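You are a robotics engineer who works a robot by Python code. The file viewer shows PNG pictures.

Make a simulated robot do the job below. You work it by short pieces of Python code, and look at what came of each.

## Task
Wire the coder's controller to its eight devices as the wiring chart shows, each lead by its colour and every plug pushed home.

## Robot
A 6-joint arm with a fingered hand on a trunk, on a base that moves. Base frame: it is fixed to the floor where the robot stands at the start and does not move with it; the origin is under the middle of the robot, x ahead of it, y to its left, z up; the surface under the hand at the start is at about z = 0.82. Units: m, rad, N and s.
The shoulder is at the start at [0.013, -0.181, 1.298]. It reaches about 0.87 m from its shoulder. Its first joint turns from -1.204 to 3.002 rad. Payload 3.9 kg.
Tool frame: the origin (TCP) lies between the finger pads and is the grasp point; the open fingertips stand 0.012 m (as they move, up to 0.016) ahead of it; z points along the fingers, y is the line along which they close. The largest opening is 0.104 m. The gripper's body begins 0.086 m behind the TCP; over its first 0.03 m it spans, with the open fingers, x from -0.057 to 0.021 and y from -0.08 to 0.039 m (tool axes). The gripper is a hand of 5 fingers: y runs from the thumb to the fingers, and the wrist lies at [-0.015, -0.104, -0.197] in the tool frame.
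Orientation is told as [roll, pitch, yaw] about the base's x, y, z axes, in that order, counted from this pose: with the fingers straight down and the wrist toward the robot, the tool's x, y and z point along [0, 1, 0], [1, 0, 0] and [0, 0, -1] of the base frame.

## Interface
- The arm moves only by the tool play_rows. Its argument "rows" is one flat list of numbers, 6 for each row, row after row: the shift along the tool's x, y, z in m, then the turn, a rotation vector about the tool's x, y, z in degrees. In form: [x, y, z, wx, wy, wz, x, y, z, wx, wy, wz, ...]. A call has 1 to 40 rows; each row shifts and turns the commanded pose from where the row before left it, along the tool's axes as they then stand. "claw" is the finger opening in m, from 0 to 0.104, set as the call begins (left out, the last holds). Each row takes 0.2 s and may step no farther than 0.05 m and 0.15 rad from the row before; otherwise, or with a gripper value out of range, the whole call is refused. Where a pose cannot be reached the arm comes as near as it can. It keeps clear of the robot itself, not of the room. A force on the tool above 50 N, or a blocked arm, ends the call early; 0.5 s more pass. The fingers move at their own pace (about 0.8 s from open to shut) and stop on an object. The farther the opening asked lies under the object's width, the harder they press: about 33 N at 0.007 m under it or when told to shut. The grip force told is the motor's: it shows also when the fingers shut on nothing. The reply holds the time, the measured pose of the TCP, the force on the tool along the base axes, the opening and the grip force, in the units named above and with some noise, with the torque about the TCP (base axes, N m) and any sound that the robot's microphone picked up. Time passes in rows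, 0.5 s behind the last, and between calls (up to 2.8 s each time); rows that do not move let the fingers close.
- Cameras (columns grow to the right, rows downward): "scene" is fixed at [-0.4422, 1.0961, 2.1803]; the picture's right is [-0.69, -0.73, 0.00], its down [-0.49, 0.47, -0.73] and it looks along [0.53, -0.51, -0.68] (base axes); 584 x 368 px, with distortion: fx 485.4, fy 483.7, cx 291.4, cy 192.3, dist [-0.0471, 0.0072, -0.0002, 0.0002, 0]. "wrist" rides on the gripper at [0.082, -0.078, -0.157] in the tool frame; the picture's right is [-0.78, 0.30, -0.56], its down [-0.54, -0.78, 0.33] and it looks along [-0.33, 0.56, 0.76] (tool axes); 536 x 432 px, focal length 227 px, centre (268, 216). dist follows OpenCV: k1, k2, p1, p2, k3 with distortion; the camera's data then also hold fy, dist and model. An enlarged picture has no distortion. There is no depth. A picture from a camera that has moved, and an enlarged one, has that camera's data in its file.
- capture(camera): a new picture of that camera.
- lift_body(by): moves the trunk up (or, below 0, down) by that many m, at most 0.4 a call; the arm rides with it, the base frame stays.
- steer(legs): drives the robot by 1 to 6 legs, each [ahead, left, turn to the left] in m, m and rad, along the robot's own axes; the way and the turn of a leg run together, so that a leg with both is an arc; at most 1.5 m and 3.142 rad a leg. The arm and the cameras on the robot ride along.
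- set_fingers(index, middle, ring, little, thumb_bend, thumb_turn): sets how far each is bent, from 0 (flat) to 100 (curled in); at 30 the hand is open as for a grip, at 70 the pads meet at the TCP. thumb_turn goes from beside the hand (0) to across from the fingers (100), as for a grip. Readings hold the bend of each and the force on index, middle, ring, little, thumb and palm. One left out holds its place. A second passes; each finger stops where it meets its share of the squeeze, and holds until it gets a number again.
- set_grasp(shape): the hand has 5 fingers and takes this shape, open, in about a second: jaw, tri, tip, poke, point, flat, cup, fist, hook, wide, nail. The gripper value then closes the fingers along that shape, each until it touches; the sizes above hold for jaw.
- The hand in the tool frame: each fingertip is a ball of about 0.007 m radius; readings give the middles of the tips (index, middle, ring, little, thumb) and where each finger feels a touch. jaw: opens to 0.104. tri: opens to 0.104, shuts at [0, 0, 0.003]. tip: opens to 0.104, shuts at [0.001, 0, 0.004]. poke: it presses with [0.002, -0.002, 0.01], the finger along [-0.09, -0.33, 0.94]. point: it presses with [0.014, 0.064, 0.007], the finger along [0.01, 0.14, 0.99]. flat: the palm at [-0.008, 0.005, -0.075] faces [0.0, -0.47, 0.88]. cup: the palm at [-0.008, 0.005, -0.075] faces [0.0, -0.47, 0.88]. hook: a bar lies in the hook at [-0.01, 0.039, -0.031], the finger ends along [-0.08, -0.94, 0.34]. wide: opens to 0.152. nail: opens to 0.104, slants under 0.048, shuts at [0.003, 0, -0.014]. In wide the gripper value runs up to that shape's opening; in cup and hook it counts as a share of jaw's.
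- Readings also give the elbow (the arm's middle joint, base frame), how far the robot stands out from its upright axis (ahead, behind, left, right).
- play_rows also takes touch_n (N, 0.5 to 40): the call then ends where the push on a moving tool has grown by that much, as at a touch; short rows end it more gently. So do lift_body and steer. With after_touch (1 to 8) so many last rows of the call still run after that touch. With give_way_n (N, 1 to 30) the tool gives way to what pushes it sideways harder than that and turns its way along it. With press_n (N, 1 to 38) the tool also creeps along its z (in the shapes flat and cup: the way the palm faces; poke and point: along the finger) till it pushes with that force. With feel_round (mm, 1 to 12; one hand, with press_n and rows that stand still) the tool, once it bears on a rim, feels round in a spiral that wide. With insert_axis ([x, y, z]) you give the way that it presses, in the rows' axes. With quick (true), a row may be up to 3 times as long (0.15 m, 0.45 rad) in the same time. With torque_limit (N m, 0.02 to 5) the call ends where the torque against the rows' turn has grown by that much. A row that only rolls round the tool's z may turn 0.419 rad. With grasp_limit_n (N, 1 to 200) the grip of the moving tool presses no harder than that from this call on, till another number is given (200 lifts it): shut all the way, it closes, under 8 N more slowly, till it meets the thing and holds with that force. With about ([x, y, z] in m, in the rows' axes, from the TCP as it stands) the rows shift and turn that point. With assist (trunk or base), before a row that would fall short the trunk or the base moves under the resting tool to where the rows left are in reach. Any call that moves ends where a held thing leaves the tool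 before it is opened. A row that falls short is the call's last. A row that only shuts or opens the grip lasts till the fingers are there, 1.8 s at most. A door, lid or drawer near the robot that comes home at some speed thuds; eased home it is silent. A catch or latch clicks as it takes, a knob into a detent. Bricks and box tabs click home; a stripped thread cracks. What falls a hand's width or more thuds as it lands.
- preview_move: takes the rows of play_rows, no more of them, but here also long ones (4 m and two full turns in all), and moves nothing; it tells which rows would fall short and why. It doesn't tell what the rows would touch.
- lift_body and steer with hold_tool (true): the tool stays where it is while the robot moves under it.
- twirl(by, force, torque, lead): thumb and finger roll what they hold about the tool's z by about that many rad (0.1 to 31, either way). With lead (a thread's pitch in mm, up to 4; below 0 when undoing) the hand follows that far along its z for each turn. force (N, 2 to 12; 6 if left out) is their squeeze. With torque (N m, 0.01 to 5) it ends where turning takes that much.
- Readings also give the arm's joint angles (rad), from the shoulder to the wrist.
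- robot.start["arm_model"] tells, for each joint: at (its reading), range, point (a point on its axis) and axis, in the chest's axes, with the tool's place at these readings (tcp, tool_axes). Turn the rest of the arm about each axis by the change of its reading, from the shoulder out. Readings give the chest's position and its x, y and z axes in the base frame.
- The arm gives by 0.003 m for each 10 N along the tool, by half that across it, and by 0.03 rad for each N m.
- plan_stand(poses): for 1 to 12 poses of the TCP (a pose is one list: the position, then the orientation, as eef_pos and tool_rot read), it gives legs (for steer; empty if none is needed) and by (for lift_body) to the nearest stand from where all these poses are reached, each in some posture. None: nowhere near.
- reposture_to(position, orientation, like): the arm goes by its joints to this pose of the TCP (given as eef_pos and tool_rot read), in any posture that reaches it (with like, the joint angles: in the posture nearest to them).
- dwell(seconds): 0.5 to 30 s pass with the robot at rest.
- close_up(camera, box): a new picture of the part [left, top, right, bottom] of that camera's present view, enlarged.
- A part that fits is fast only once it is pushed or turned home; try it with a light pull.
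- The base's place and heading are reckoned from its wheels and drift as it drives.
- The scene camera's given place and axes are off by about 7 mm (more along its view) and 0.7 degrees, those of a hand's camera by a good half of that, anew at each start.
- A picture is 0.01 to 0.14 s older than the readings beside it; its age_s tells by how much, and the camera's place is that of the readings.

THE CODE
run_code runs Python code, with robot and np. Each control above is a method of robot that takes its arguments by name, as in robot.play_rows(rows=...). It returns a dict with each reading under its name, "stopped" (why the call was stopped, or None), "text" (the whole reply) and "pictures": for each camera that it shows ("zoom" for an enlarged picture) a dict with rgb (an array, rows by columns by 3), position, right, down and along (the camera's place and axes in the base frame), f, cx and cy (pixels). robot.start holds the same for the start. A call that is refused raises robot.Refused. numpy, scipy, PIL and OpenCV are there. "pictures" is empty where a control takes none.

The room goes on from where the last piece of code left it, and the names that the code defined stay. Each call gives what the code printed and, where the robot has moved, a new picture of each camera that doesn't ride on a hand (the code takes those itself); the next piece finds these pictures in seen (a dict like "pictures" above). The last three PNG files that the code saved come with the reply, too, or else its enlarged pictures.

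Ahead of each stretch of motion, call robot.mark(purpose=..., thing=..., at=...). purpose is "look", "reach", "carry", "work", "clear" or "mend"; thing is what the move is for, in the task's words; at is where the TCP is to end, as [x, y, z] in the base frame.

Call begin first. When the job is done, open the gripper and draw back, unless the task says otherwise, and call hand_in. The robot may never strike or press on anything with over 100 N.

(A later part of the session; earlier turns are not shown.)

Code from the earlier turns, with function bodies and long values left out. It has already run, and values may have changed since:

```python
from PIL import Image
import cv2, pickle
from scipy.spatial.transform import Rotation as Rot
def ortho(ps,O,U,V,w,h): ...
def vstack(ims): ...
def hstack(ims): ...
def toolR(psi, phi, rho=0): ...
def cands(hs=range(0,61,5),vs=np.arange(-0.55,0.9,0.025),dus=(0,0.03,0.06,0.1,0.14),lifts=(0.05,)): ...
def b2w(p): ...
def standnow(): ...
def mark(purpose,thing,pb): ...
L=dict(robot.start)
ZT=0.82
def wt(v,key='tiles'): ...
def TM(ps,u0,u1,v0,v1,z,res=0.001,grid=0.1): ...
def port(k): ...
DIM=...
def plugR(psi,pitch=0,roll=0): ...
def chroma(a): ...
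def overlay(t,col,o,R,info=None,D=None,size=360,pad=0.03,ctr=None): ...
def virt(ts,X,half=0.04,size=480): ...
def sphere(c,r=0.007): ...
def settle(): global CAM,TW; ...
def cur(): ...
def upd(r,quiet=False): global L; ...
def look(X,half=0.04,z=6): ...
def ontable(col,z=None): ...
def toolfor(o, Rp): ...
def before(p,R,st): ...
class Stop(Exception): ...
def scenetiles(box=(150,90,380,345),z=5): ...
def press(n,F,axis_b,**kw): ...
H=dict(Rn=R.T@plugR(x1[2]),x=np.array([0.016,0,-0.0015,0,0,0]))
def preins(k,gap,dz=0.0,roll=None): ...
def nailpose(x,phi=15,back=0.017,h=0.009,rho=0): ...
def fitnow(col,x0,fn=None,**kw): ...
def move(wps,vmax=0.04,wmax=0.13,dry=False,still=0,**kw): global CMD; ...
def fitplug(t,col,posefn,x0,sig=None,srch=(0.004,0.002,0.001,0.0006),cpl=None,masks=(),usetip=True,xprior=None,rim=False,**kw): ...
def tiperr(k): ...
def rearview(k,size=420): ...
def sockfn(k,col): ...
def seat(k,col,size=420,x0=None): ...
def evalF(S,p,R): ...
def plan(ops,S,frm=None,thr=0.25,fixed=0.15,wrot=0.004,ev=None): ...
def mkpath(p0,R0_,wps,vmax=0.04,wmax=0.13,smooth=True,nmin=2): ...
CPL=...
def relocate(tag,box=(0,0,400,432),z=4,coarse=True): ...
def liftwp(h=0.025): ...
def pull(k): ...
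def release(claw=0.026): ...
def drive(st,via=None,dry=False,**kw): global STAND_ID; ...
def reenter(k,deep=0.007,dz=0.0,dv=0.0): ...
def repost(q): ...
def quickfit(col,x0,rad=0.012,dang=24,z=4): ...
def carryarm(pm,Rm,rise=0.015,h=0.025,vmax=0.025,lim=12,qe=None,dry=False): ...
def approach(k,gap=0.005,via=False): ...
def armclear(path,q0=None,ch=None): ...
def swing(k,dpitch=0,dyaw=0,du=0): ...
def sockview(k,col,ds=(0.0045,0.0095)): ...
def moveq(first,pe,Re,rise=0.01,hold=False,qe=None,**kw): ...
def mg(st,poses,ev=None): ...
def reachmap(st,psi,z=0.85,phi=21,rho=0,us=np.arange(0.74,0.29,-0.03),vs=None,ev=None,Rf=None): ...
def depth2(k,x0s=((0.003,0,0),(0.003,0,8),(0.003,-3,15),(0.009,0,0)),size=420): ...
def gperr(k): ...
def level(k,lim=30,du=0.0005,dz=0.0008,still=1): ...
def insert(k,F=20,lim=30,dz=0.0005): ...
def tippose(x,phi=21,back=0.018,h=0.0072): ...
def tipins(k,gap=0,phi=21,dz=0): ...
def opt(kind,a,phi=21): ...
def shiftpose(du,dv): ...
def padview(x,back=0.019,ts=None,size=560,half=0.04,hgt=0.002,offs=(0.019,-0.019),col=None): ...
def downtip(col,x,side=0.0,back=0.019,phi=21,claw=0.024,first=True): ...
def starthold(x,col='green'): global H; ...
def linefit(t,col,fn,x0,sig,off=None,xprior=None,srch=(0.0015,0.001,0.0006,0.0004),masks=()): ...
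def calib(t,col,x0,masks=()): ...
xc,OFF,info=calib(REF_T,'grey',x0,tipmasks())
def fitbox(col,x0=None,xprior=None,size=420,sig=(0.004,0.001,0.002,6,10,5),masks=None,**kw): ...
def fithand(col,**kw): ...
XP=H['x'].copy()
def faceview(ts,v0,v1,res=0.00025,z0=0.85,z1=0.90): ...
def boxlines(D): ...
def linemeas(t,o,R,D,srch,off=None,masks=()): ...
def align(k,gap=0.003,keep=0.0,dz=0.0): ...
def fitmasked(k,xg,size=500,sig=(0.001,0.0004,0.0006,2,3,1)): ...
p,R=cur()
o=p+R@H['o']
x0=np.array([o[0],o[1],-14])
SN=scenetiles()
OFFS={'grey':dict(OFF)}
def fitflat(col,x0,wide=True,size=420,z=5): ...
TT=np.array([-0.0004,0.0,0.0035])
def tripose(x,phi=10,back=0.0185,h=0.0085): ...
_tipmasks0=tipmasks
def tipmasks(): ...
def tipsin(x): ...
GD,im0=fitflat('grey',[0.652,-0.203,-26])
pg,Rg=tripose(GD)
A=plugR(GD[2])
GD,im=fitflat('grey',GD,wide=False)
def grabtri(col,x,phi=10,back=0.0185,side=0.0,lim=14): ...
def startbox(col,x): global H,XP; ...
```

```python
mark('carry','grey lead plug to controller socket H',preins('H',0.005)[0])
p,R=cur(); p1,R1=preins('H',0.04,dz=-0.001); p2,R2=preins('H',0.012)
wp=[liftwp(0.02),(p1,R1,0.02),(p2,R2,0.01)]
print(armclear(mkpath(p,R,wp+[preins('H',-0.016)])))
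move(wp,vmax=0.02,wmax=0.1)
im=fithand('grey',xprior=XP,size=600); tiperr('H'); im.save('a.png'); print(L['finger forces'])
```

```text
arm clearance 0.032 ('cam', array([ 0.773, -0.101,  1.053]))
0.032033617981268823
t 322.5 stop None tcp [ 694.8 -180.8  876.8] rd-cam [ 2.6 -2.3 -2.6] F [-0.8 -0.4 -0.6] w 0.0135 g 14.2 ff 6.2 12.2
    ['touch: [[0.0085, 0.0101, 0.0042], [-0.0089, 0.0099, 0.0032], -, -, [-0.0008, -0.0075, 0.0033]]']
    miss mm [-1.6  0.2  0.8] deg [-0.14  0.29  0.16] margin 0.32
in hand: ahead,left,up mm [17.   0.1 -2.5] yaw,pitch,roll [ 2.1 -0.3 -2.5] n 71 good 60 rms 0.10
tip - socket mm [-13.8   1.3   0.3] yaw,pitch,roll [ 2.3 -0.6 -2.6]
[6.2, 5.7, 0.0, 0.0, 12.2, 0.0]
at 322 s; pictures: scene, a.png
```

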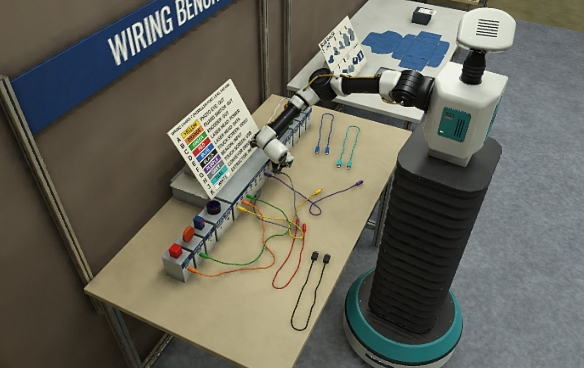

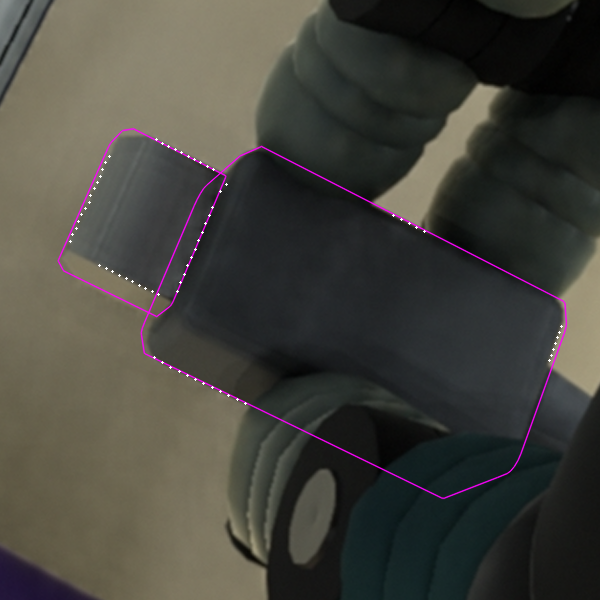

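```python
def enterflat(k,deep=0.006,dz=0.0,dv=0.0,roll_gain=0.5,tn=4):
    p,R=cur(); Rh=R@H['R']; ro=Rot.from_matrix(Rh).as_euler('ZYX',degrees=True)[2]; Rp=plugR(0,0,ro*(1-roll_gain)); Lt=DIM[H['col']]['Lt']
    e=tiperr(k); g=min(0.004,-e[0]-0.001)
    a=toolfor(port(k)+[-g-Lt,dv,dz],Rp); b=toolfor(port(k)+[deep-Lt,dv,dz],Rp)
    move([(a[0],a[1],0.004),(b[0],b[1],0.002)],vmax=0.004,touch_n=tn); return tiperr(k)
e=enterflat('H'); im=fitmasked('H',H['x'],500); tiperr('H')
c=port('H')-[0.012,0,0]; ts=scenetiles(box=(245,140,305,190),z=6); t2=virt(ts,c,0.035,500); t2['rgb']=np.clip(t2['rgb']*1.4,0,255).astype(np.uint8)
p,R=cur(); hstack([im,overlay(t2,'grey',p+R@H['o'],R@H['R'],size=500,pad=0.035,ctr=c)]).save('a.png')
```

```text
tip - socket mm [-13.8   1.3   0.3] yaw,pitch,roll [ 2.3 -0.6 -2.6]
t 324.5 stop stopped in row 8: the force on the tool changed by as much as was asked; the commanded pose now lies on the row's line, as far along as the tool got tcp [ 709.6 -180.4  875.4] rd-cam [ 0.8 -1.8 -1. ] F [-2.4 -0.   0.6] w 0.0134 g 14.0 ff 6.3 12.1
    ['touch: [[0.009, 0.0082, 0.0049], [-0.0096, 0.0088, 0.0032], -, -, [-0.001, -0.0082, 0.0025]]', "stopped in row 8: the force on the tool changed by as much as was asked; the commanded pose now lies on the row's line, as far along as the tool got"]
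    miss mm [-5.   0.8 -0.9] deg [0.33 0.22 0.23] margin 0.47
tip - socket mm [ 0.9  1.  -1. ] yaw,pitch,roll [ 0.2 -0.2 -1. ]
in hand [16.7  0.2 -2.5] [ 2.7 -0.8 -2.3] n 20 good 20 rms 0.01 ['far', 'rear', 'near']
tip - socket mm [ 0.6  1.3 -1.2] yaw,pitch,roll [ 0.8 -0.7 -0.8]
at 325 s; pictures: scene, a.png
```

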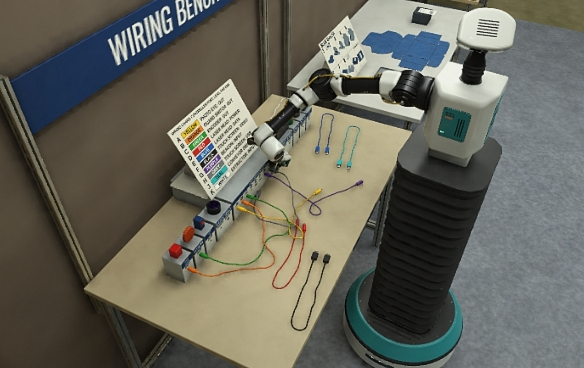

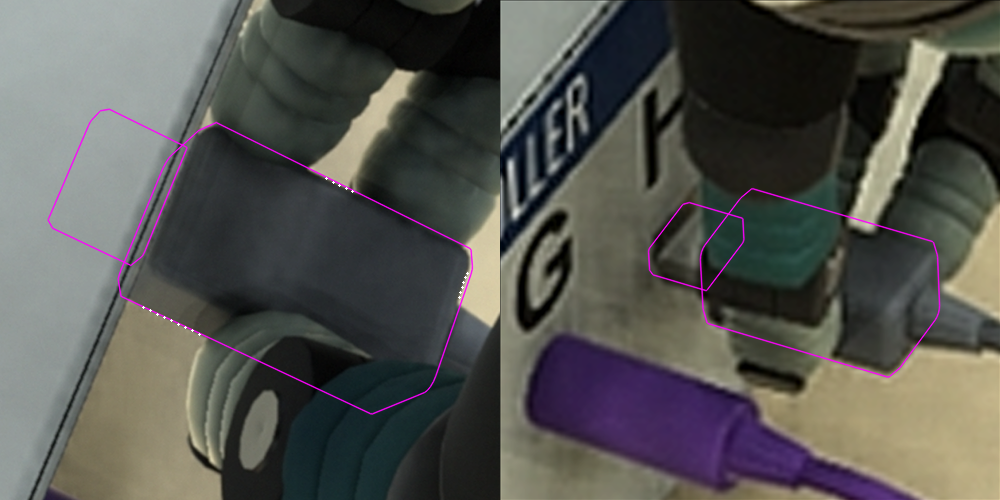

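```python
e=reenter('H',deep=0.006,dz=0.0002,dv=-0.0002); im=fitmasked('H',H['x'],500); tiperr('H')
c=port('H')-[0.012,0,0]; ts=scenetiles(box=(245,140,305,190),z=6); t2=virt(ts,c,0.035,500); t2['rgb']=np.clip(t2['rgb']*1.4,0,255).astype(np.uint8)
p,R=cur(); hstack([im,overlay(t2,'grey',p+R@H['o'],R@H['R'],size=500,pad=0.035,ctr=c)]).save('a.png')
```

```text
tip - socket mm [ 0.6  1.3 -1.2] yaw,pitch,roll [ 0.8 -0.7 -0.8]
t 326.2 stop stopped in row 6: the force on the tool changed by as much as was asked; the commanded pose now lies on the row's line, as far along as the tool got tcp [ 710.1 -183.1  877.5] rd-cam [ 2.  -2.3 -0. ] F [-2.1  0.8  0.1] w 0.0134 g 14.0 ff 6.2 12.9
    ['touch: [[0.0094, 0.0095, 0.0032], [-0.0092, 0.0099, 0.003], -, -, [-0.0009, -0.0077, 0.0026]]', "stopped in row 6: the force on the tool changed by as much as was asked; the commanded pose now lies on the row's line, as far along as the tool got"]
    miss mm [-4.9 -1.2  0.8] deg [-0.13  0.01  0.04] margin 0.49
tip - socket mm [ 1.1 -1.4  1. ] yaw,pitch,roll [ 0.9 -0.7 -0.9]
in hand [16.9  0.  -2.3] [ 3.5 -1.3 -2. ] n 19 good 19 rms 0.01 ['far', 'rear', 'near']
tip - socket mm [ 1.3 -1.1  0.9] yaw,pitch,roll [ 1.7 -1.1 -0.6]
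at 326 s; pictures: scene, a.png
```

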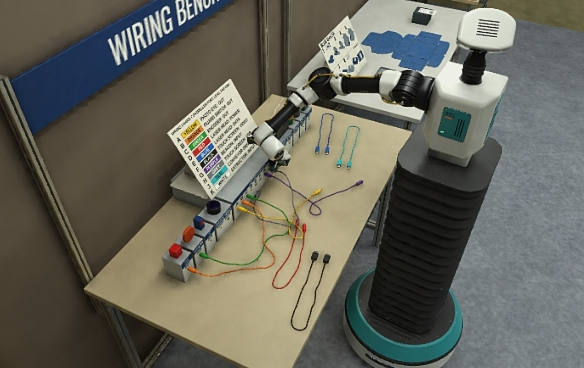

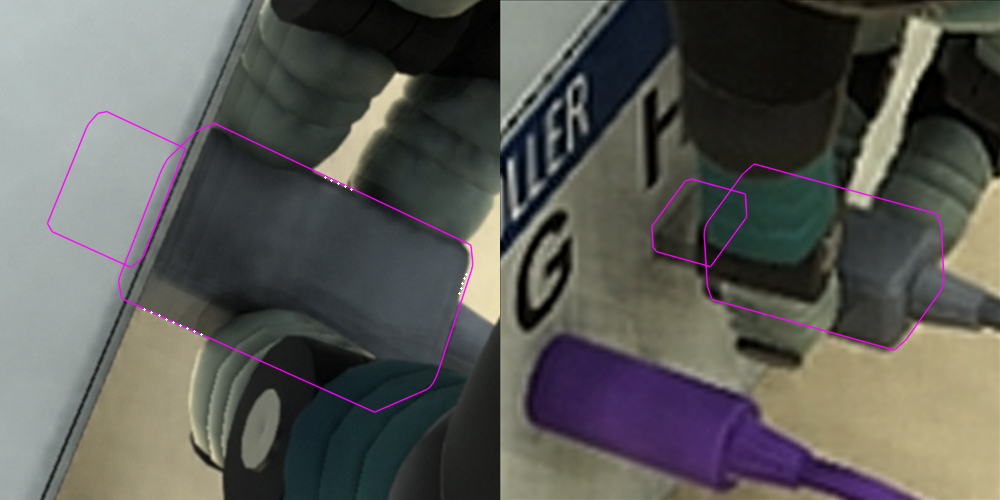

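```python
r=press(6,18,[1,0,0],feel_round=2,claw=0.0,grasp_limit_n=30); tiperr('H')
def views(k,size=500):
    im=fitmasked(k,H['x'],size,sig=(0.002,0.0005,0.0008,2,3,1)) if DIM[H['col']]['kind']=='box' else rearview(k,size)
    c=port(k)-[0.012,0,0]; t2=scenezoom(c,0.035,size); p,R=cur()
    return hstack([im,overlay(t2,H['col'],p+R@H['o'],R@H['R'],size=size,pad=0.035,ctr=c)])
def scenezoom(c,half=0.035,size=500):
    t0=SN[0]; full=dict(t0); 
    # pixel of c in the plain scene picture
    pc=SCN_PX(c); ts=scenetiles(box=(pc[0]-30,pc[1]-22,pc[0]+30,pc[1]+22),z=6); t2=virt(ts,c,half,size); t2['rgb']=np.clip(t2['rgb']*1.4,0,255).astype(np.uint8); return t2
def SCN_PX(c):
    s=robot.start['pictures']['scene']; d=b2w(c)-np.array(s['position']); z=d@s['along']; return np.array([s['cx']+s['f']*(d@s['right'])/z,s['cy']+s['f']*(d@s['down'])/z])
try: views('H').save('a.png')
except Exception as e: print(repr(e)); rearview('H',500).save('a.png')
print(r['text'])
```

```text
t 330.7 stop stopped in row 6: it sank and bears again, or is held from two sides; the commanded pose is now the measured one tcp [ 717.8 -182.4  876.7] rd-cam [ 1.1 -2.9  1. ] F [-8.2  0.1  3. ] w 0.0103 g 30.0 ff 15.9 28.1
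    ['mean force: [-5.95, -1.42, 0.65]', 'touch: [[0.009, 0.0095, 0.0024], [-0.0081, 0.0094, 0.0022], -, -, [-0.0002, -0.0082, 0.0025]]', 'the tool went since the first touch: [0.0056, 0.0027, 0.0002]', 'heard: snap', 'stopped in row 6: it sank and bears again, or is held from two sides; the commanded pose is now the measured one']
tip - socket mm [ 8.8 -0.7 -0.7] yaw,pitch,roll [ 1.1 -2.8 -0.8]
in hand [17.   0.  -2.4] [ 3.7 -1.3 -2. ] n 6 good 6 rms 0.01 ['rear']
time_s: 330.7
eef_pos: [0.7337, 0.1065, 0.8777]
tool_rot: [0.151, 0.021, -1.162]
force: [-7.5, -3.2, 3.0]
mean force: [-5.95, -1.42, 0.65]
ft_torque: [-0.02, -0.06, -0.05]
gripper_width: 0.0103
grasp_force: 30.0
shape: tri
bend: [67.0, 66.0, 100.0, 100.0, 66.0, 100.0]
finger forces: [15.9, 13.1, 0.0, 0.1, 28.1, 0.1]
fingertips: [[0.0084, 0.0111, 0.0023], [-0.0075, 0.0128, 0.0026], [-0.0251, -0.0045, -0.0666], [-0.0378, -0.0061, -0.0694], [-0.0005, -0.0127, 0.0029]]
touch: [[0.009, 0.0095, 0.0024], [-0.0081, 0.0094, 0.0022], -, -, [-0.0002, -0.0082, 0.0025]]
joint angles: [-0.452, 1.286, 0.0, 1.098, -2.056, 1.52, -0.429]
elbow: [0.623, -0.0667, 1.2521]
joints allow a turn about the tool's z of: [2.269, -0.698]
the tool went since the first touch: [0.0056, 0.0027, 0.0002]
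trunk travel left (down, up): [-0.45, 0.007]
robot x, y, heading: [0.1475, -0.2201, 1.89]
stands out: [0.284, 0.309, 0.287, 0.709]
chest position: [0.1628, -0.2485, 1.3482]
chest axes: [[-0.3165, 0.9486, 0.0001], [-0.9486, -0.3165, 0.0036], [0.0035, 0.001, 1.0]]
heard: snap
stopped in row 6: it sank and bears again, or is held from two sides; the commanded pose is now the measured one
at 331 s; pictures: scene, a.png
```

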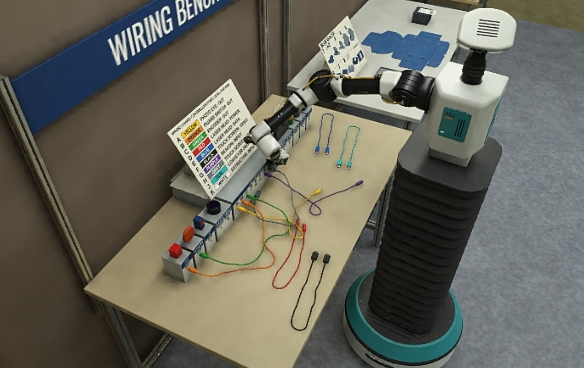

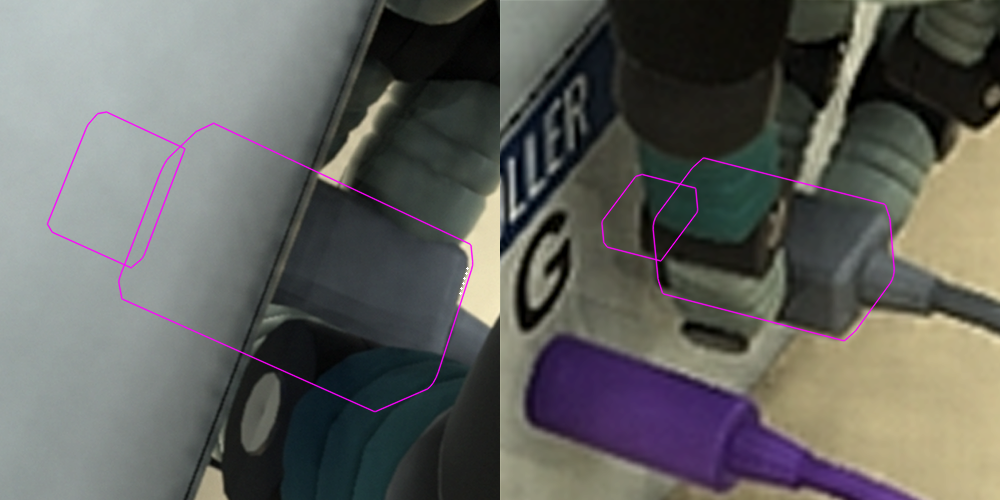

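```python
mark('work','grey lead plug in socket H (light pull)',cur()[0]-[0.002,0,0])
print(pull('H'))
mark('clear','grey lead plug in socket H',cur()[0]+[-0.01,0,0.03])
release(0.023)
SN=scenetiles(); TM(SN,0.40,0.78,-0.3,0.45,0.825,res=0.0006).save('b.png')
ts=scenetiles(box=(215,165,320,260),z=6); Image.fromarray(virt(ts,np.array([0.63,0.03,0.835]),0.14,900)['rgb']).save('a.png')
```

```text
t 332.1 stop None tcp [ 715.2 -181.8  876.1] rd-cam [ 0.1 -1.7 -0.2] F [ 1.9  2.2 -0.8] w 0.0101 g 29.8 ff 13.2 28.4
    ['mean force: [-0.19, 2.27, 0.32]', 'touch: [[0.0087, 0.0086, 0.0023], [-0.0063, 0.0082, 0.003], -, -, [0.0024, -0.0073, 0.003]]']
tip - socket mm [ 6.3  0.  -1.1] yaw,pitch,roll [ 1.3 -2.3 -0.6]
(np.float64(1.8538471402159225), array([ 0.006,  0.   , -0.001]))
t 333.4 stop None tcp [ 713.5 -183.4  876.6] rd-cam [ 0.7 -1.   0.6] F [ 0.2 -0.1 -0.3] w 0.0232 g 0.0 ff 0.0 0.0
    ['mean force: [0.38, 0.97, 0.16]']
at 333 s; pictures: scene, b.png, a.png
```

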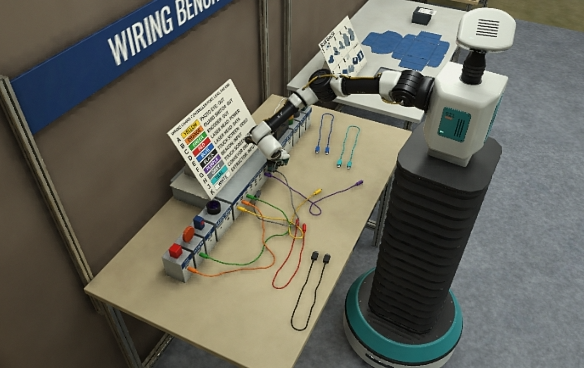

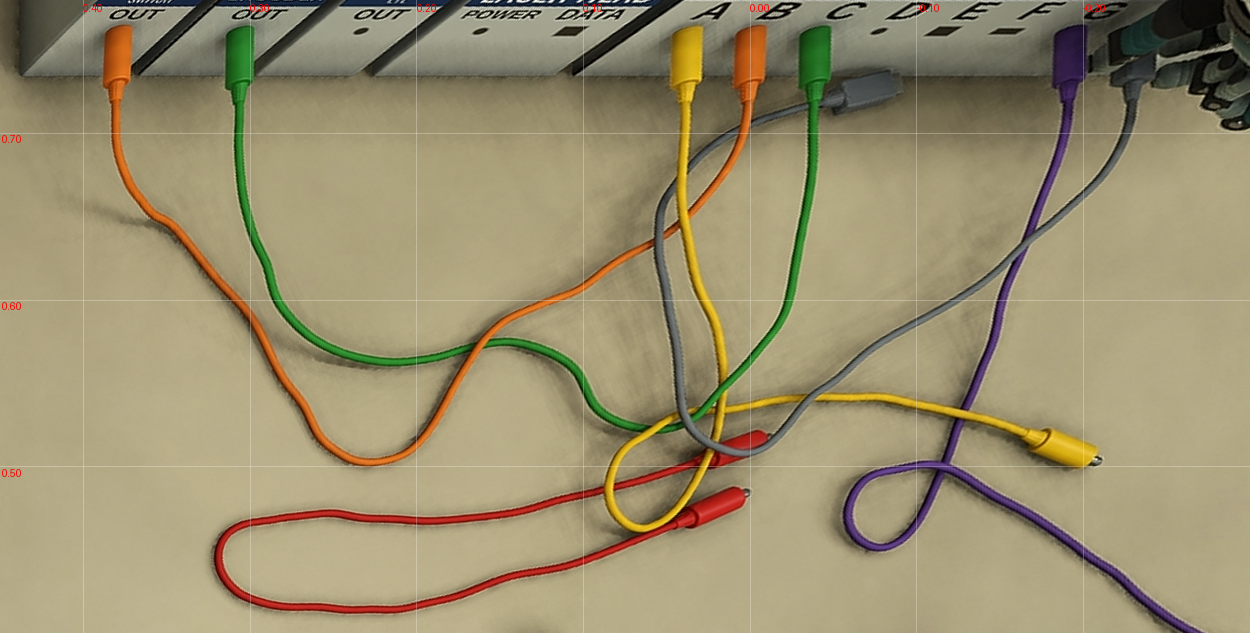

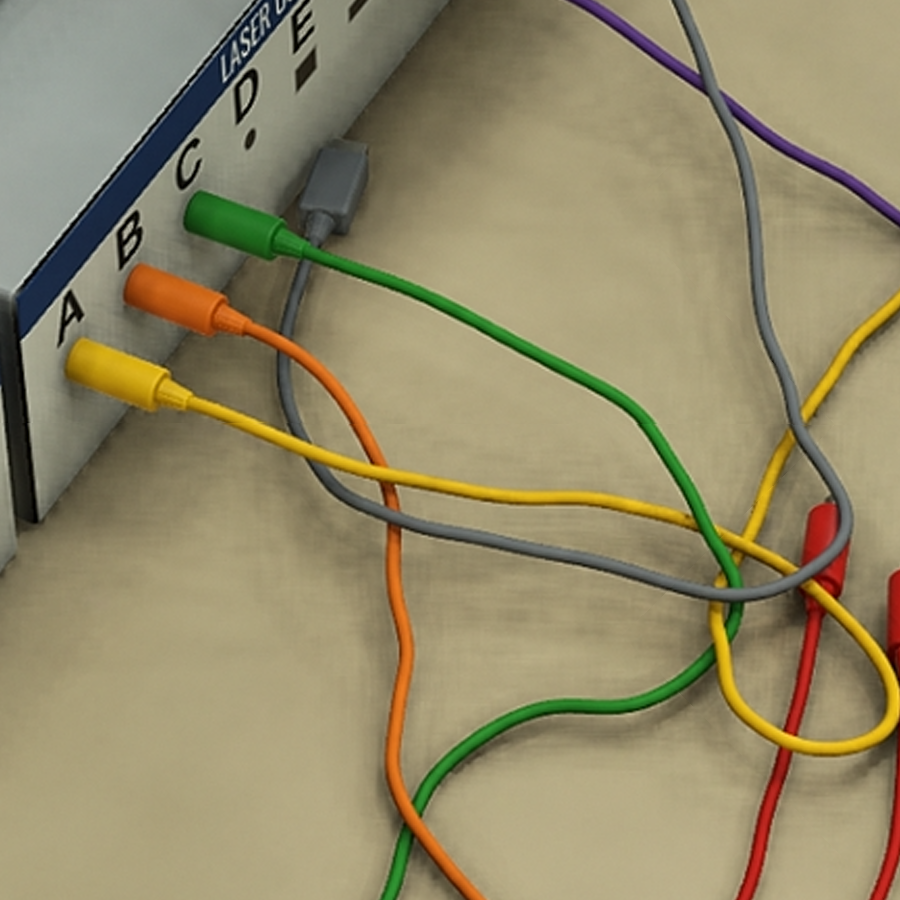

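```python
S=cands(hs=range(75,101,5),vs=np.arange(-0.3,0.2,0.02),dus=(0,0.03))
XH=np.array([0.615,0.06,-5]); ph,Rh=nailpose(XH,15,0.0,0.008)
stC=plan([[(ph,Rh),(ph+[0,0,0.04],Rh),(ph+[0,0,0.07],Rh)]],S,ev=evalF)[0]
pe,Re=before(ph+[0,0,0.075],Rh,stC); print(pe,mg(standnow(),[(pe,Re)]))
p,R=cur()
moveq([(p+[-0.008,0,0.026],R,0.015)],pe,Re,rise=0.01,dry=True)
```

```text
stand [  0.028  -0.18  100.      0.05 ] margin 0.27
[ 0.682 -0.175  0.888] 0.2690173334339865
jplan qe [-0.3   1.21  1.12 -2.1   1.75 -0.06] min sv 0.032 flips 0 elbow 1.22 col 0.34 max tilt 15
[[0.705, -0.183, 0.903], [0.699, -0.181, 0.903], [0.695, -0.178, 0.904], [0.696, -0.179, 0.906], [0.69, -0.179, 0.903], [0.684, -0.174, 0.897], [0.682, -0.175, 0.888]]
path n 8 margin 0.25 err 0.0000 elbow z 1.225 maxdq 0.10 qend [-0.3   1.21  1.12 -2.1   1.75 -0.06]
every row is in reach
at 333 s; pictures: scene
```

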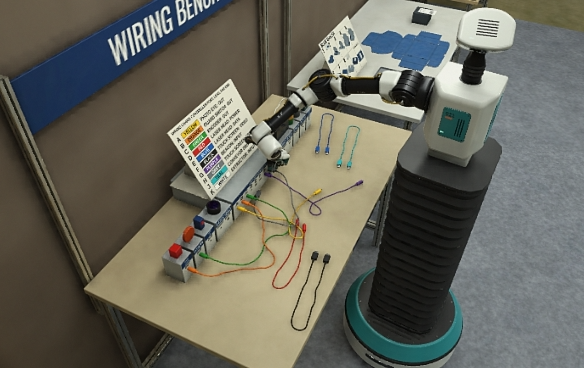

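```python
s0=standnow()
for vv in (-0.1,-0.07,-0.04,-0.01,0.02):
    st=np.array([s0[0],vv,s0[2],0.05]); print(vv,[round(mg(st,[(ph+[0,0,dz],Rh)]),2) for dz in (0,0.04,0.075)],'left',[round(mg(st,[(ph+[0,dv,0.04],Rh)]),2) for dv in (0.04,0.08,0.12)])
```

```text
-0.1 [0.16, 0.09, 0.04] left [0.04, -1.0, -1.0]
-0.07 [0.2, 0.15, 0.13] left [0.07, 0.03, -1.0]
-0.04 [0.26, 0.23, 0.25] left [0.13, 0.06, 0.03]
-0.01 [0.33, 0.34, 0.21] left [0.2, 0.11, 0.05]
0.02 [0.42, 0.34, -1.0] left [0.3, 0.18, 0.09]
at 333 s; pictures: none, as the robot has not moved
```

```python
stC=np.array([s0[0],-0.03,s0[2],0.05])
pe,Re=before(ph+[0,0,0.08],Rh,stC); print(pe,mg(s0,[(pe,Re)]))
p,R=cur(); mark('clear','grey lead plug in socket H',pe)
moveq([(p+[-0.008,0,0.024],R,0.015)],pe,Re,rise=0.005)
settle(); v=relocate('afterH',box=(0,0,400,432),z=4,coarse=False)
def seatbox(k,col,size=420):
    fn=sockfn(k,col); c=port(k)-[0.014,0,0]; t=virt([look(c,z=6)],c,0.032,640); t['rgb']=np.clip(t['rgb']*1.3,0,255).astype(np.uint8)
    return hstack([Image.fromarray(t['rgb']).resize((size,size)),overlay(t,col,*fn([DIM[col]['Lt'],0,0]),size=size,ctr=c,pad=0.032)])
vstack([seat('G','purple'),seatbox('H','grey')]).save('a.png')
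```

```text
[ 0.616 -0.159  0.893] 0.30089564975581434
jplan qe [-0.47  1.27  1.5  -2.1   1.72  0.06] min sv 0.033 flips 0 elbow 1.24 col 0.35 max tilt 15
[[0.705, -0.183, 0.901], [0.689, -0.18, 0.9], [0.676, -0.173, 0.902], [0.661, -0.172, 0.902], [0.645, -0.169, 0.9], [0.632, -0.162, 0.897], [0.616, -0.159, 0.893]]
t 335.7 stop None tcp [ 615.2 -159.3  894. ] rd-cam [ 2.4 -1.2 -0.5] F [ 0.2 -0.4  0.1] w 0.0233 g 0.1 ff 0.0 0.0
    miss mm [-0.7  0.2  0.8] deg [-0.15  0.    0.05] margin 0.27
located; shift mm [0.9 0.1] yaw 0.06 stand [ 0.052 -0.251 84.752  0.05 ] resid dv,dz {'E': (0.3, -0.1), 'F': (0.1, -0.0), 'J': (-0.2, 0.2), 'K': (-0.1, 0.4), 'video': (0.0, 0.5), 'usb': (0.1, 0.6)}
G depth mm, yaw, pitch [ 9.7 -1.9 -0.8] 99 0.14
at 336 s; pictures: scene, a.png
```

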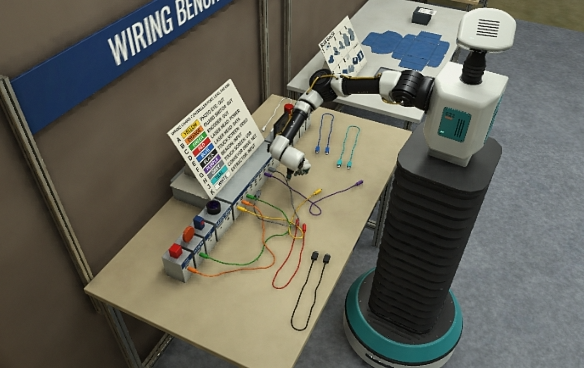

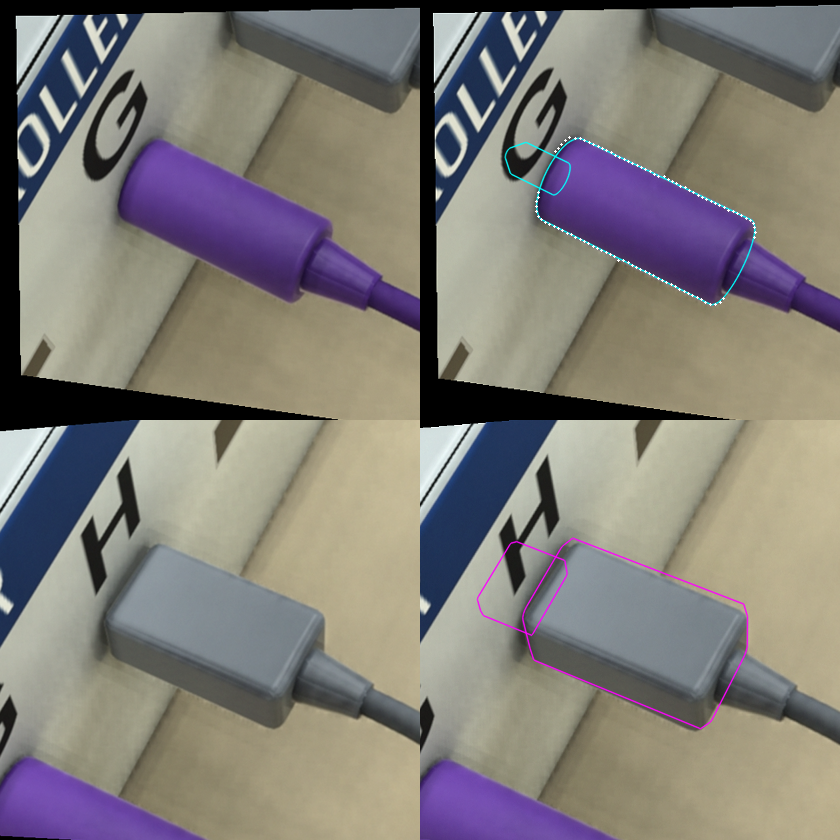

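```python
def seatbox(k,col,size=420):
    fn=sockfn(k,col); c=port(k)-[0.014,0,0]; t=virt([look(c,z=6)],c,0.027,700); best=None
    for d in (0,-0.0015,-0.003):
        x,info=fitplug(t,col,fn,np.array([DIM[col]['Lt']+d,0,0]),sig=(0.01,4,4),usetip=False,srch=(0.002,0.001,0.0006))
        if best is None or info['n']*(1-info['rms'])>best[1]['n']*(1-best[1]['rms']): best=(x,info)
    x,info=best; print(k,'gap mm %.1f'%((DIM[col]['Lt']-x[0])*1000),'yaw,pitch',x[1:].round(1),info['n'],round(info['rms'],2))
    t['rgb']=np.clip(t['rgb']*1.3,0,255).astype(np.uint8)
    return hstack([Image.fromarray(t['rgb']).resize((size,size)),overlay(t,col,*fn(x),info,size=size,ctr=c,pad=0.027)])
seatbox('H','grey',700).save('a.png')
```

```text
H gap mm 0.0 yaw,pitch [-1.   1.3] 51 0.18
at 336 s; pictures: a.png
```

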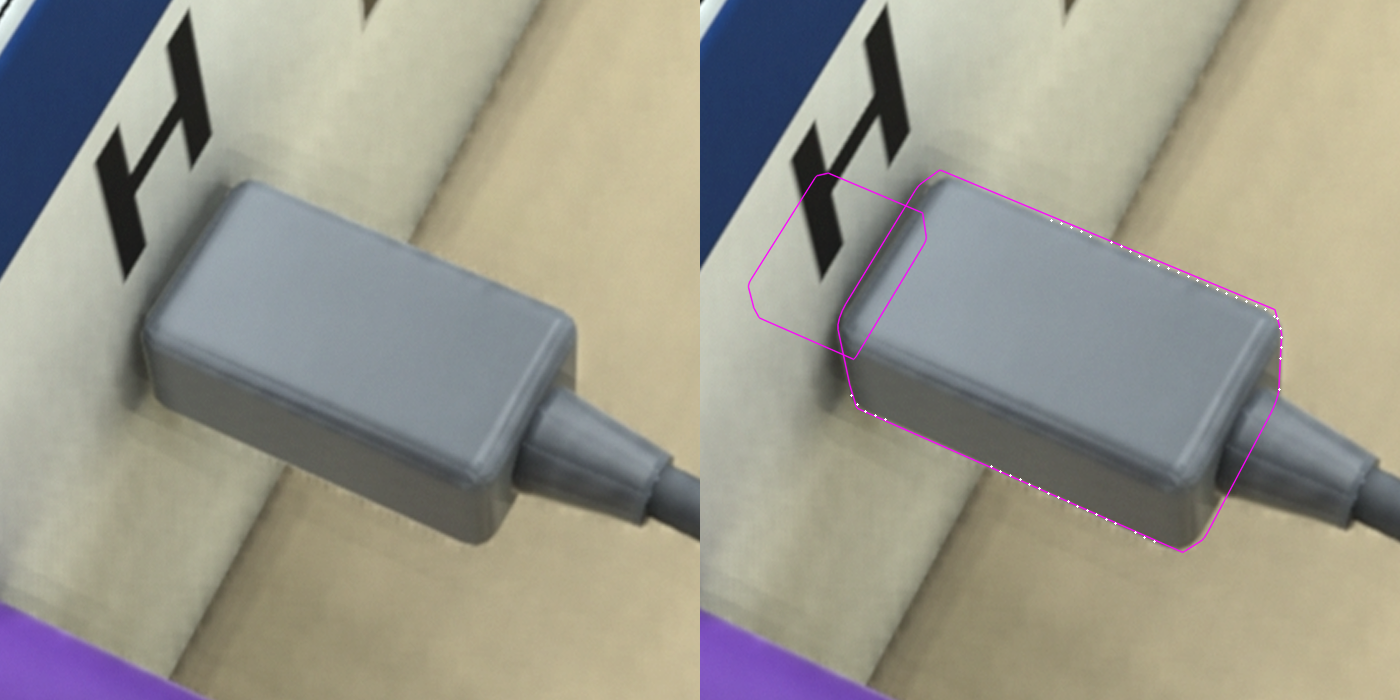

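```python
mark('mend','grey lead (draw its loose end back from under the other cords)',ph)
upd(robot.set_grasp(shape='nail'))
drive(stC)
settle()
```

```text
t 336.6 stop None tcp [ 615.9 -159.1  894.4] rd-cam [ 2.4 -1.1 -0.5] F [ 0.1  0.2 -0.1] w 0.0972 g 0.1 ff 0.0 0.1
   drive clearance 0.045 tcp u 0.615..0.616 end [0.615 0.06  0.894]
t 339.0 stop None tcp [616.7  55.5 894.3] rd-cam [ 0.4 -2.8  0.3] F [-0.2  0.1  1. ] w 0.1021 g 0.1 ff 0.0 0.0
   stand [ 0.049 -0.036 84.637  0.05 ]
at 339 s; pictures: scene
```

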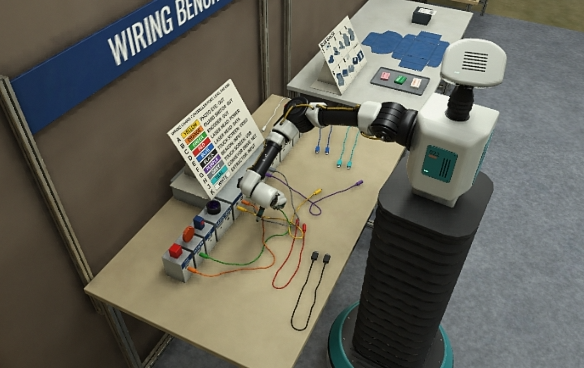

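```python
settle(); v=relocate('hook',box=(0,0,536,432),z=4,coarse=True); SN=scenetiles()
a=TM(wt(v),0.50,0.74,-0.08,0.2,0.835,res=0.0004,grid=0.02); b=TM(SN,0.50,0.74,-0.08,0.2,0.835,res=0.0004,grid=0.02)
hstack([a,b]).save('a.png'); print(wt(v)[0]['position'],SN[0]['position'])
Image.fromarray(v['base']['rgb']).resize((1072,864)).save('b.png')
```

```text
coarse score 3.6 of 5: yaw 0.0 du -2 dv 2
located; shift mm [0.  0.6] yaw -0.07 stand [ 0.047 -0.033 84.567  0.05 ] resid dv,dz {'data': (0.2, -0.0), 'D': (-0.2, 0.0), 'E': (-0.0, 0.2), 'F': (0.0, 0.1)}
[0.659 0.13  1.075] [-0.021  1.19   2.181]
at 339 s; pictures: a.png, b.png
```

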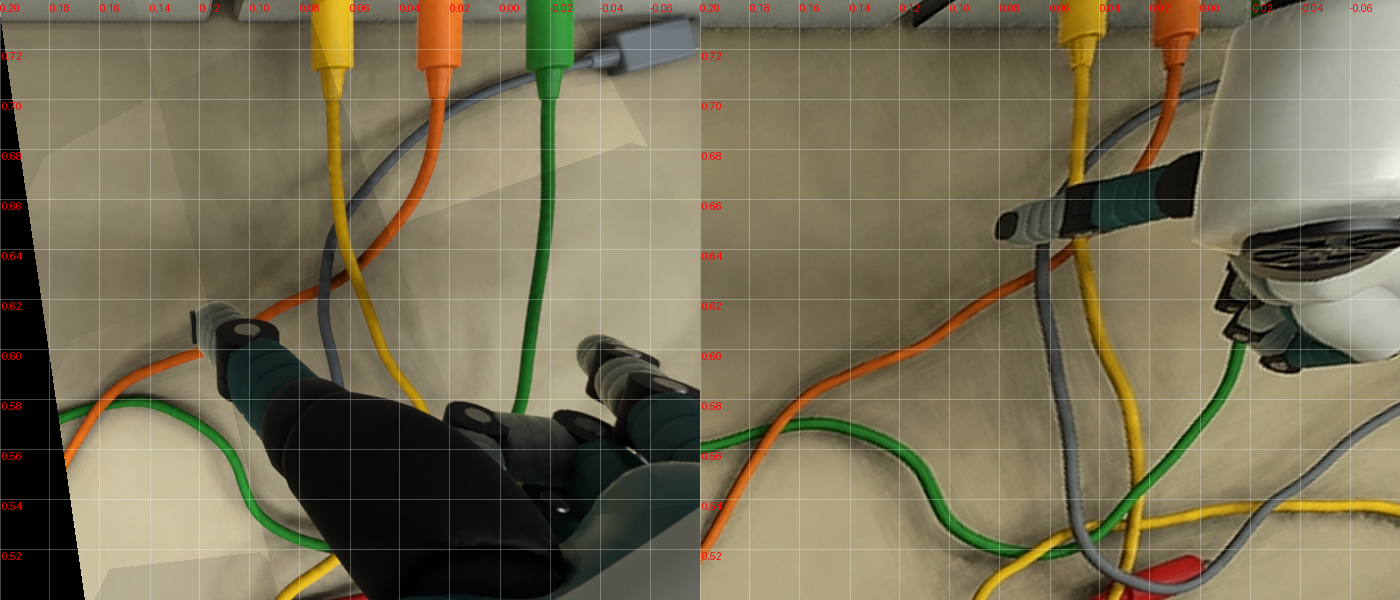

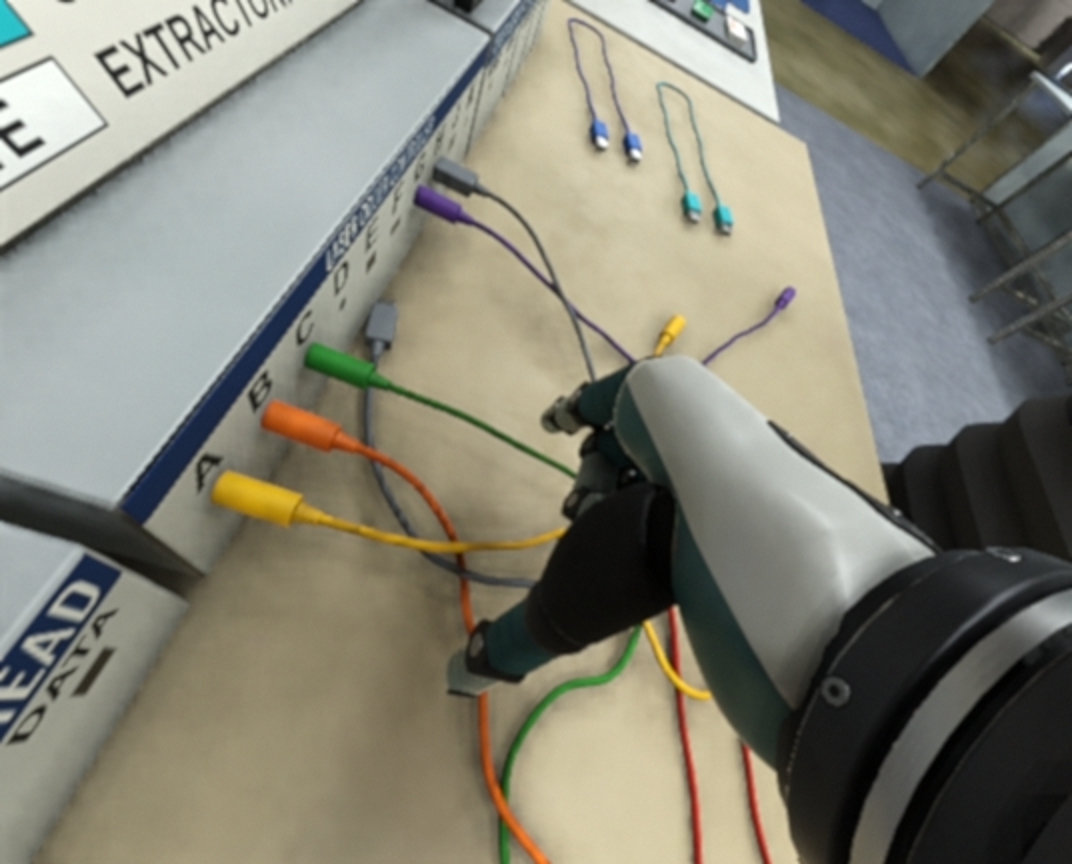

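```python
XH=np.array([0.577,0.068,3]); ph,Rh=nailpose(XH,15,0.0,0.013)
move([(ph+[0.005,0,0.05],Rh,0.012)],claw=0.02,still=2); print(L['bend'],L['fingertips'])
p,R=cur(); print([(p+R@np.array(L['fingertips'][k])).round(4) for k in (0,4)])
c=np.array([0.585,0.06,0.85]); t=virt([look(c,z=4)],c,0.05,600); hstack([Image.fromarray(t['rgb']),Image.fromarray(scenezoom(c,0.05,600)['rgb'])]).save('a.png')
```

```text
t 341.0 stop None tcp [581.8  70.9 867.7] rd-cam [ 2.1 -3.  -0. ] F [-0.2  0.2  0.8] w 0.0177 g 0.1 ff 0.0 0.0
    ['mean force: [0.1, 0.55, -0.31]']
    miss mm [-1.   2.3 -0.5] deg [-0.05 -0.   -0.14] margin 0.20
[74.0, 94.0, 96.0, 97.0, 50.0, 100.0] [[0.003, 0.0132, -0.0152], [-0.0083, -0.004, -0.0483], [-0.0249, -0.0069, -0.0555], [-0.036, -0.0077, -0.0635], [0.0032, -0.0151, -0.0162]]
[array([0.581, 0.058, 0.883]), array([0.58 , 0.086, 0.884])]
at 341 s; pictures: scene, a.png
```

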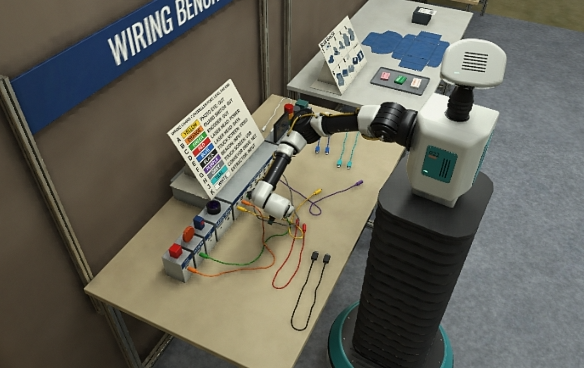

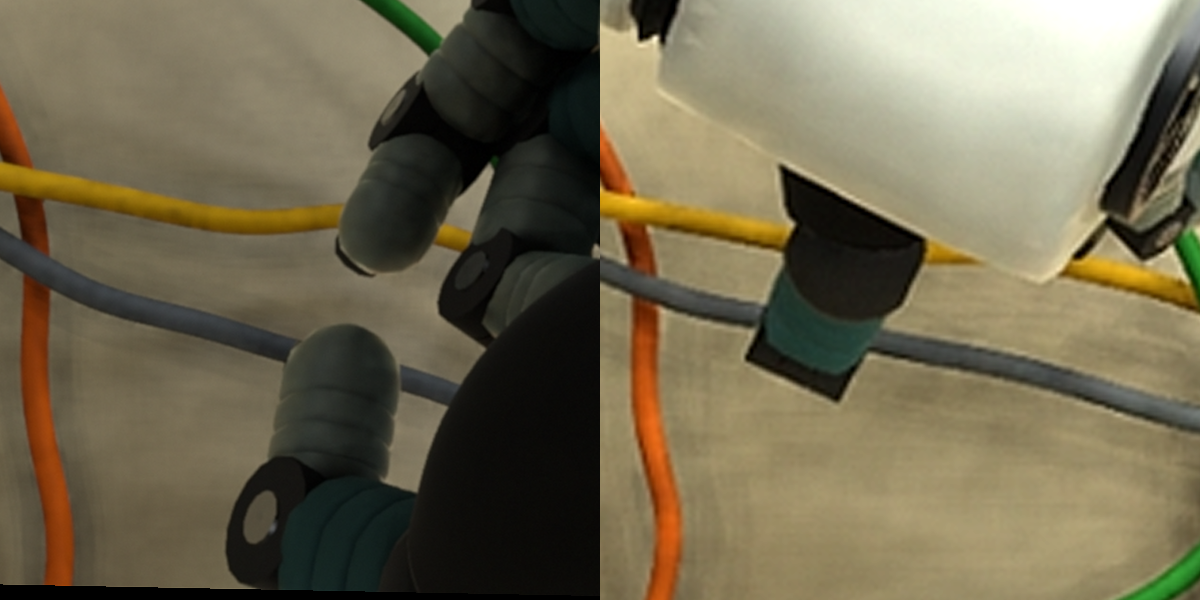

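```python
p,R=cur()
move([(p+[-0.003,-0.0035,-0.02],R,0.012),(p+[-0.003,-0.0035,-0.05],R,0.008)])
p,R=cur(); print([(p+R@np.array(L['fingertips'][k])).round(4) for k in (0,4)])
c=np.array([0.585,0.06,0.84]); t=virt([look(c,z=4)],c,0.05,600); t['rgb']=np.clip(t['rgb']*1.5,0,255).astype(np.uint8); hstack([Image.fromarray(t['rgb']),Image.fromarray(scenezoom(c,0.05,600)['rgb'])]).save('a.png')
```

```text
t 342.7 stop None tcp [578.   68.3 819.2] rd-cam [ 2.9 -4.1 -0.8] F [-0.4  0.3  0.3] w 0.0193 g 0.1 ff 0.1 0.0
    miss mm [-0.8  0.9  1.5] deg [ 0.01  0.12 -0.09] margin 0.20
[array([0.578, 0.051, 0.833]), array([0.575, 0.087, 0.834])]
at 343 s; pictures: scene, a.png
```

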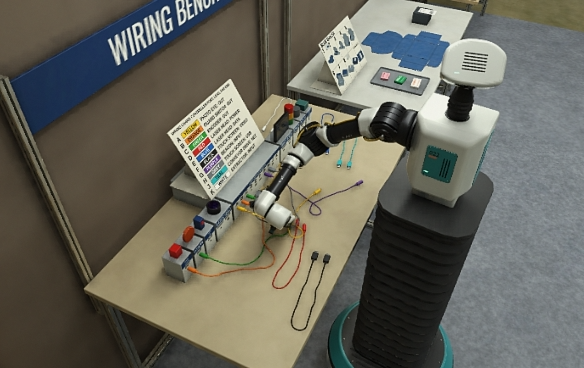

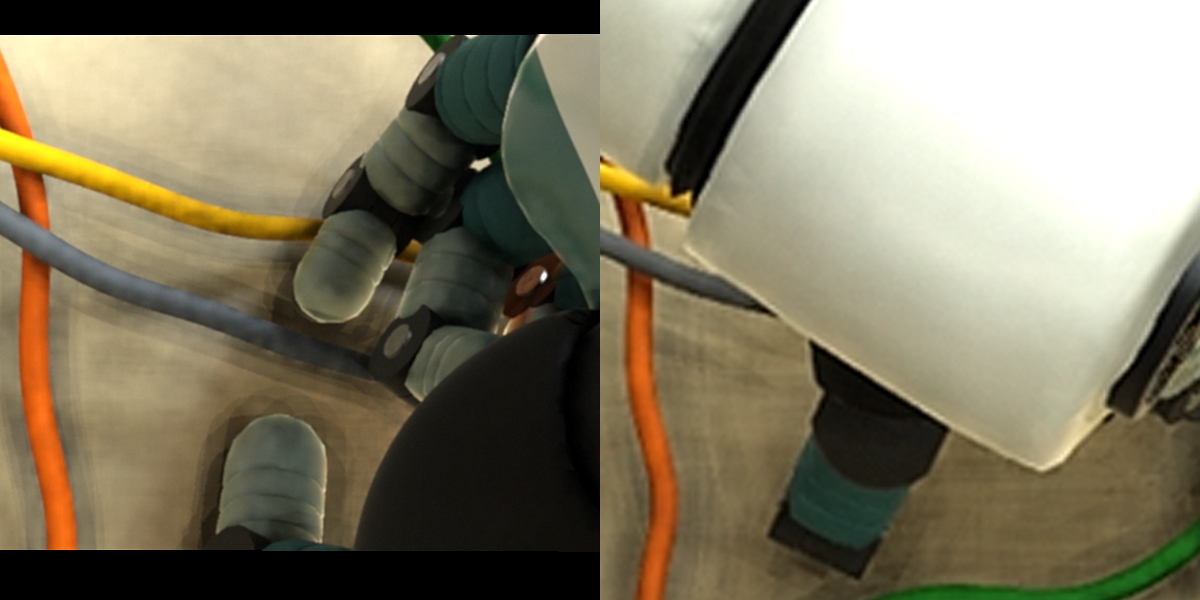

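```python
tn=[look(np.array([0.60,0.06,0.84]),z=3)]
def cordv(ts,u,z,col,v0,v1):
    n=int((v1-v0)/0.0002); im=ortho(ts,[u+0.001,v1,z],[0,-0.0002,0],[-0.0002,0,0],n,11); ch=chroma(cv2.GaussianBlur(im,(0,0),1.0))-np.array([0.08,-0.24]); dv=np.array(CPL[col])-[0.08,-0.24]
    s=(ch@dv/np.linalg.norm(dv)).mean(0); s=np.clip(s-0.6*s.max(),0,None); return v1-0.0002*(s*np.arange(n)).sum()/s.sum()
for u in (0.61,0.595,0.58):
    print(u,[(z,[round(cordv(ts,u,z,'grey',0.045,0.09)*1000,1) for ts in (tn,wt(v),SN)]) for z in (0.825,0.835,0.845,0.855)])
Image.fromarray(tn[0]['rgb']).save('a.png')
```

```text
0.61 [(0.825, [np.float64(64.6), np.float64(67.8), np.float64(50.8)]), (0.835, [np.float64(69.3), np.float64(70.0), np.float64(60.5)]), (0.845, [np.float64(74.0), np.float64(72.1), np.float64(69.8)]), (0.855, [np.float64(78.6), np.float64(74.2), np.float64(79.2)])]
0.595 [(0.825, [np.float64(61.8), np.float64(82.3), np.float64(48.5)]), (0.835, [np.float64(66.6), np.float64(83.7), np.float64(57.7)]), (0.845, [np.float64(71.2), np.float64(82.9), np.float64(66.6)]), (0.855, [np.float64(75.9), np.float64(83.6), np.float64(75.8)])]
0.58 [(0.825, [np.float64(60.0), np.float64(89.3), np.float64(46.2)]), (0.835, [np.float64(75.2), np.float64(70.4), np.float64(54.9)]), (0.845, [np.float64(79.6), np.float64(70.4), np.float64(64.2)]), (0.855, [np.float64(79.0), np.float64(67.1), np.float64(73.6)])]
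at 343 s; pictures: a.png
```

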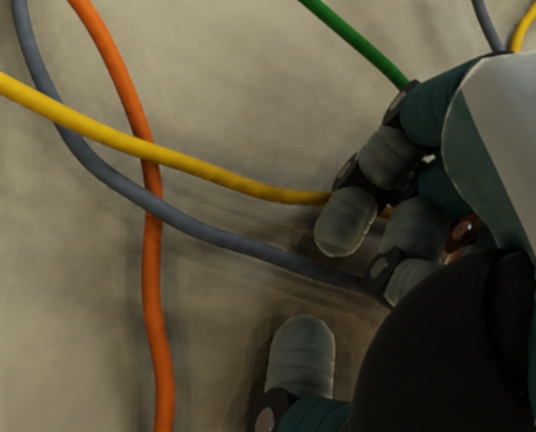

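```python
p,R=cur()
move([(p+[0,-0.002,-0.005],R,0.005)])
upd(robot.play_rows(rows=[0.]*6,claw=0.0,grasp_limit_n=3)); print(L['fingertips'],L['touch'] if 'touch' in L else '')
c=np.array([0.58,0.066,0.835]); t=virt([look(c,z=5)],c,0.04,700); t['rgb']=np.clip(t['rgb']*1.5,0,255).astype(np.uint8); Image.fromarray(t['rgb']).save('a.png')
```

```text
t 344.2 stop None tcp [578.7  64.6 813.6] rd-cam [ 2.  -2.1 -1.1] F [1.3 0.9 3.4] w 0.02 g 0.0 ff 0.0 1.0
    ['touch: [-, -, -, -, [-0.0018, -0.0212, -0.0065]]']
    miss mm [ 0.8 -1.7 -0.6] deg [-0.05 -0.11  0.  ] margin 0.22
t 345.7 stop None tcp [578.1  64.2 814.3] rd-cam [ 2.5 -1.9 -0.8] F [-0.5  0.2  2.5] w 0.0 g 3.1 ff 0.1 0.2
    ['mean force: [0.17, -0.38, 3.24]']
[[0.0036, 0.0058, -0.0127], [-0.0089, -0.0035, -0.0476], [-0.0255, -0.007, -0.0541], [-0.0353, -0.0079, -0.0614], [0.0032, -0.0089, -0.0145]]
at 346 s; pictures: scene, a.png
```

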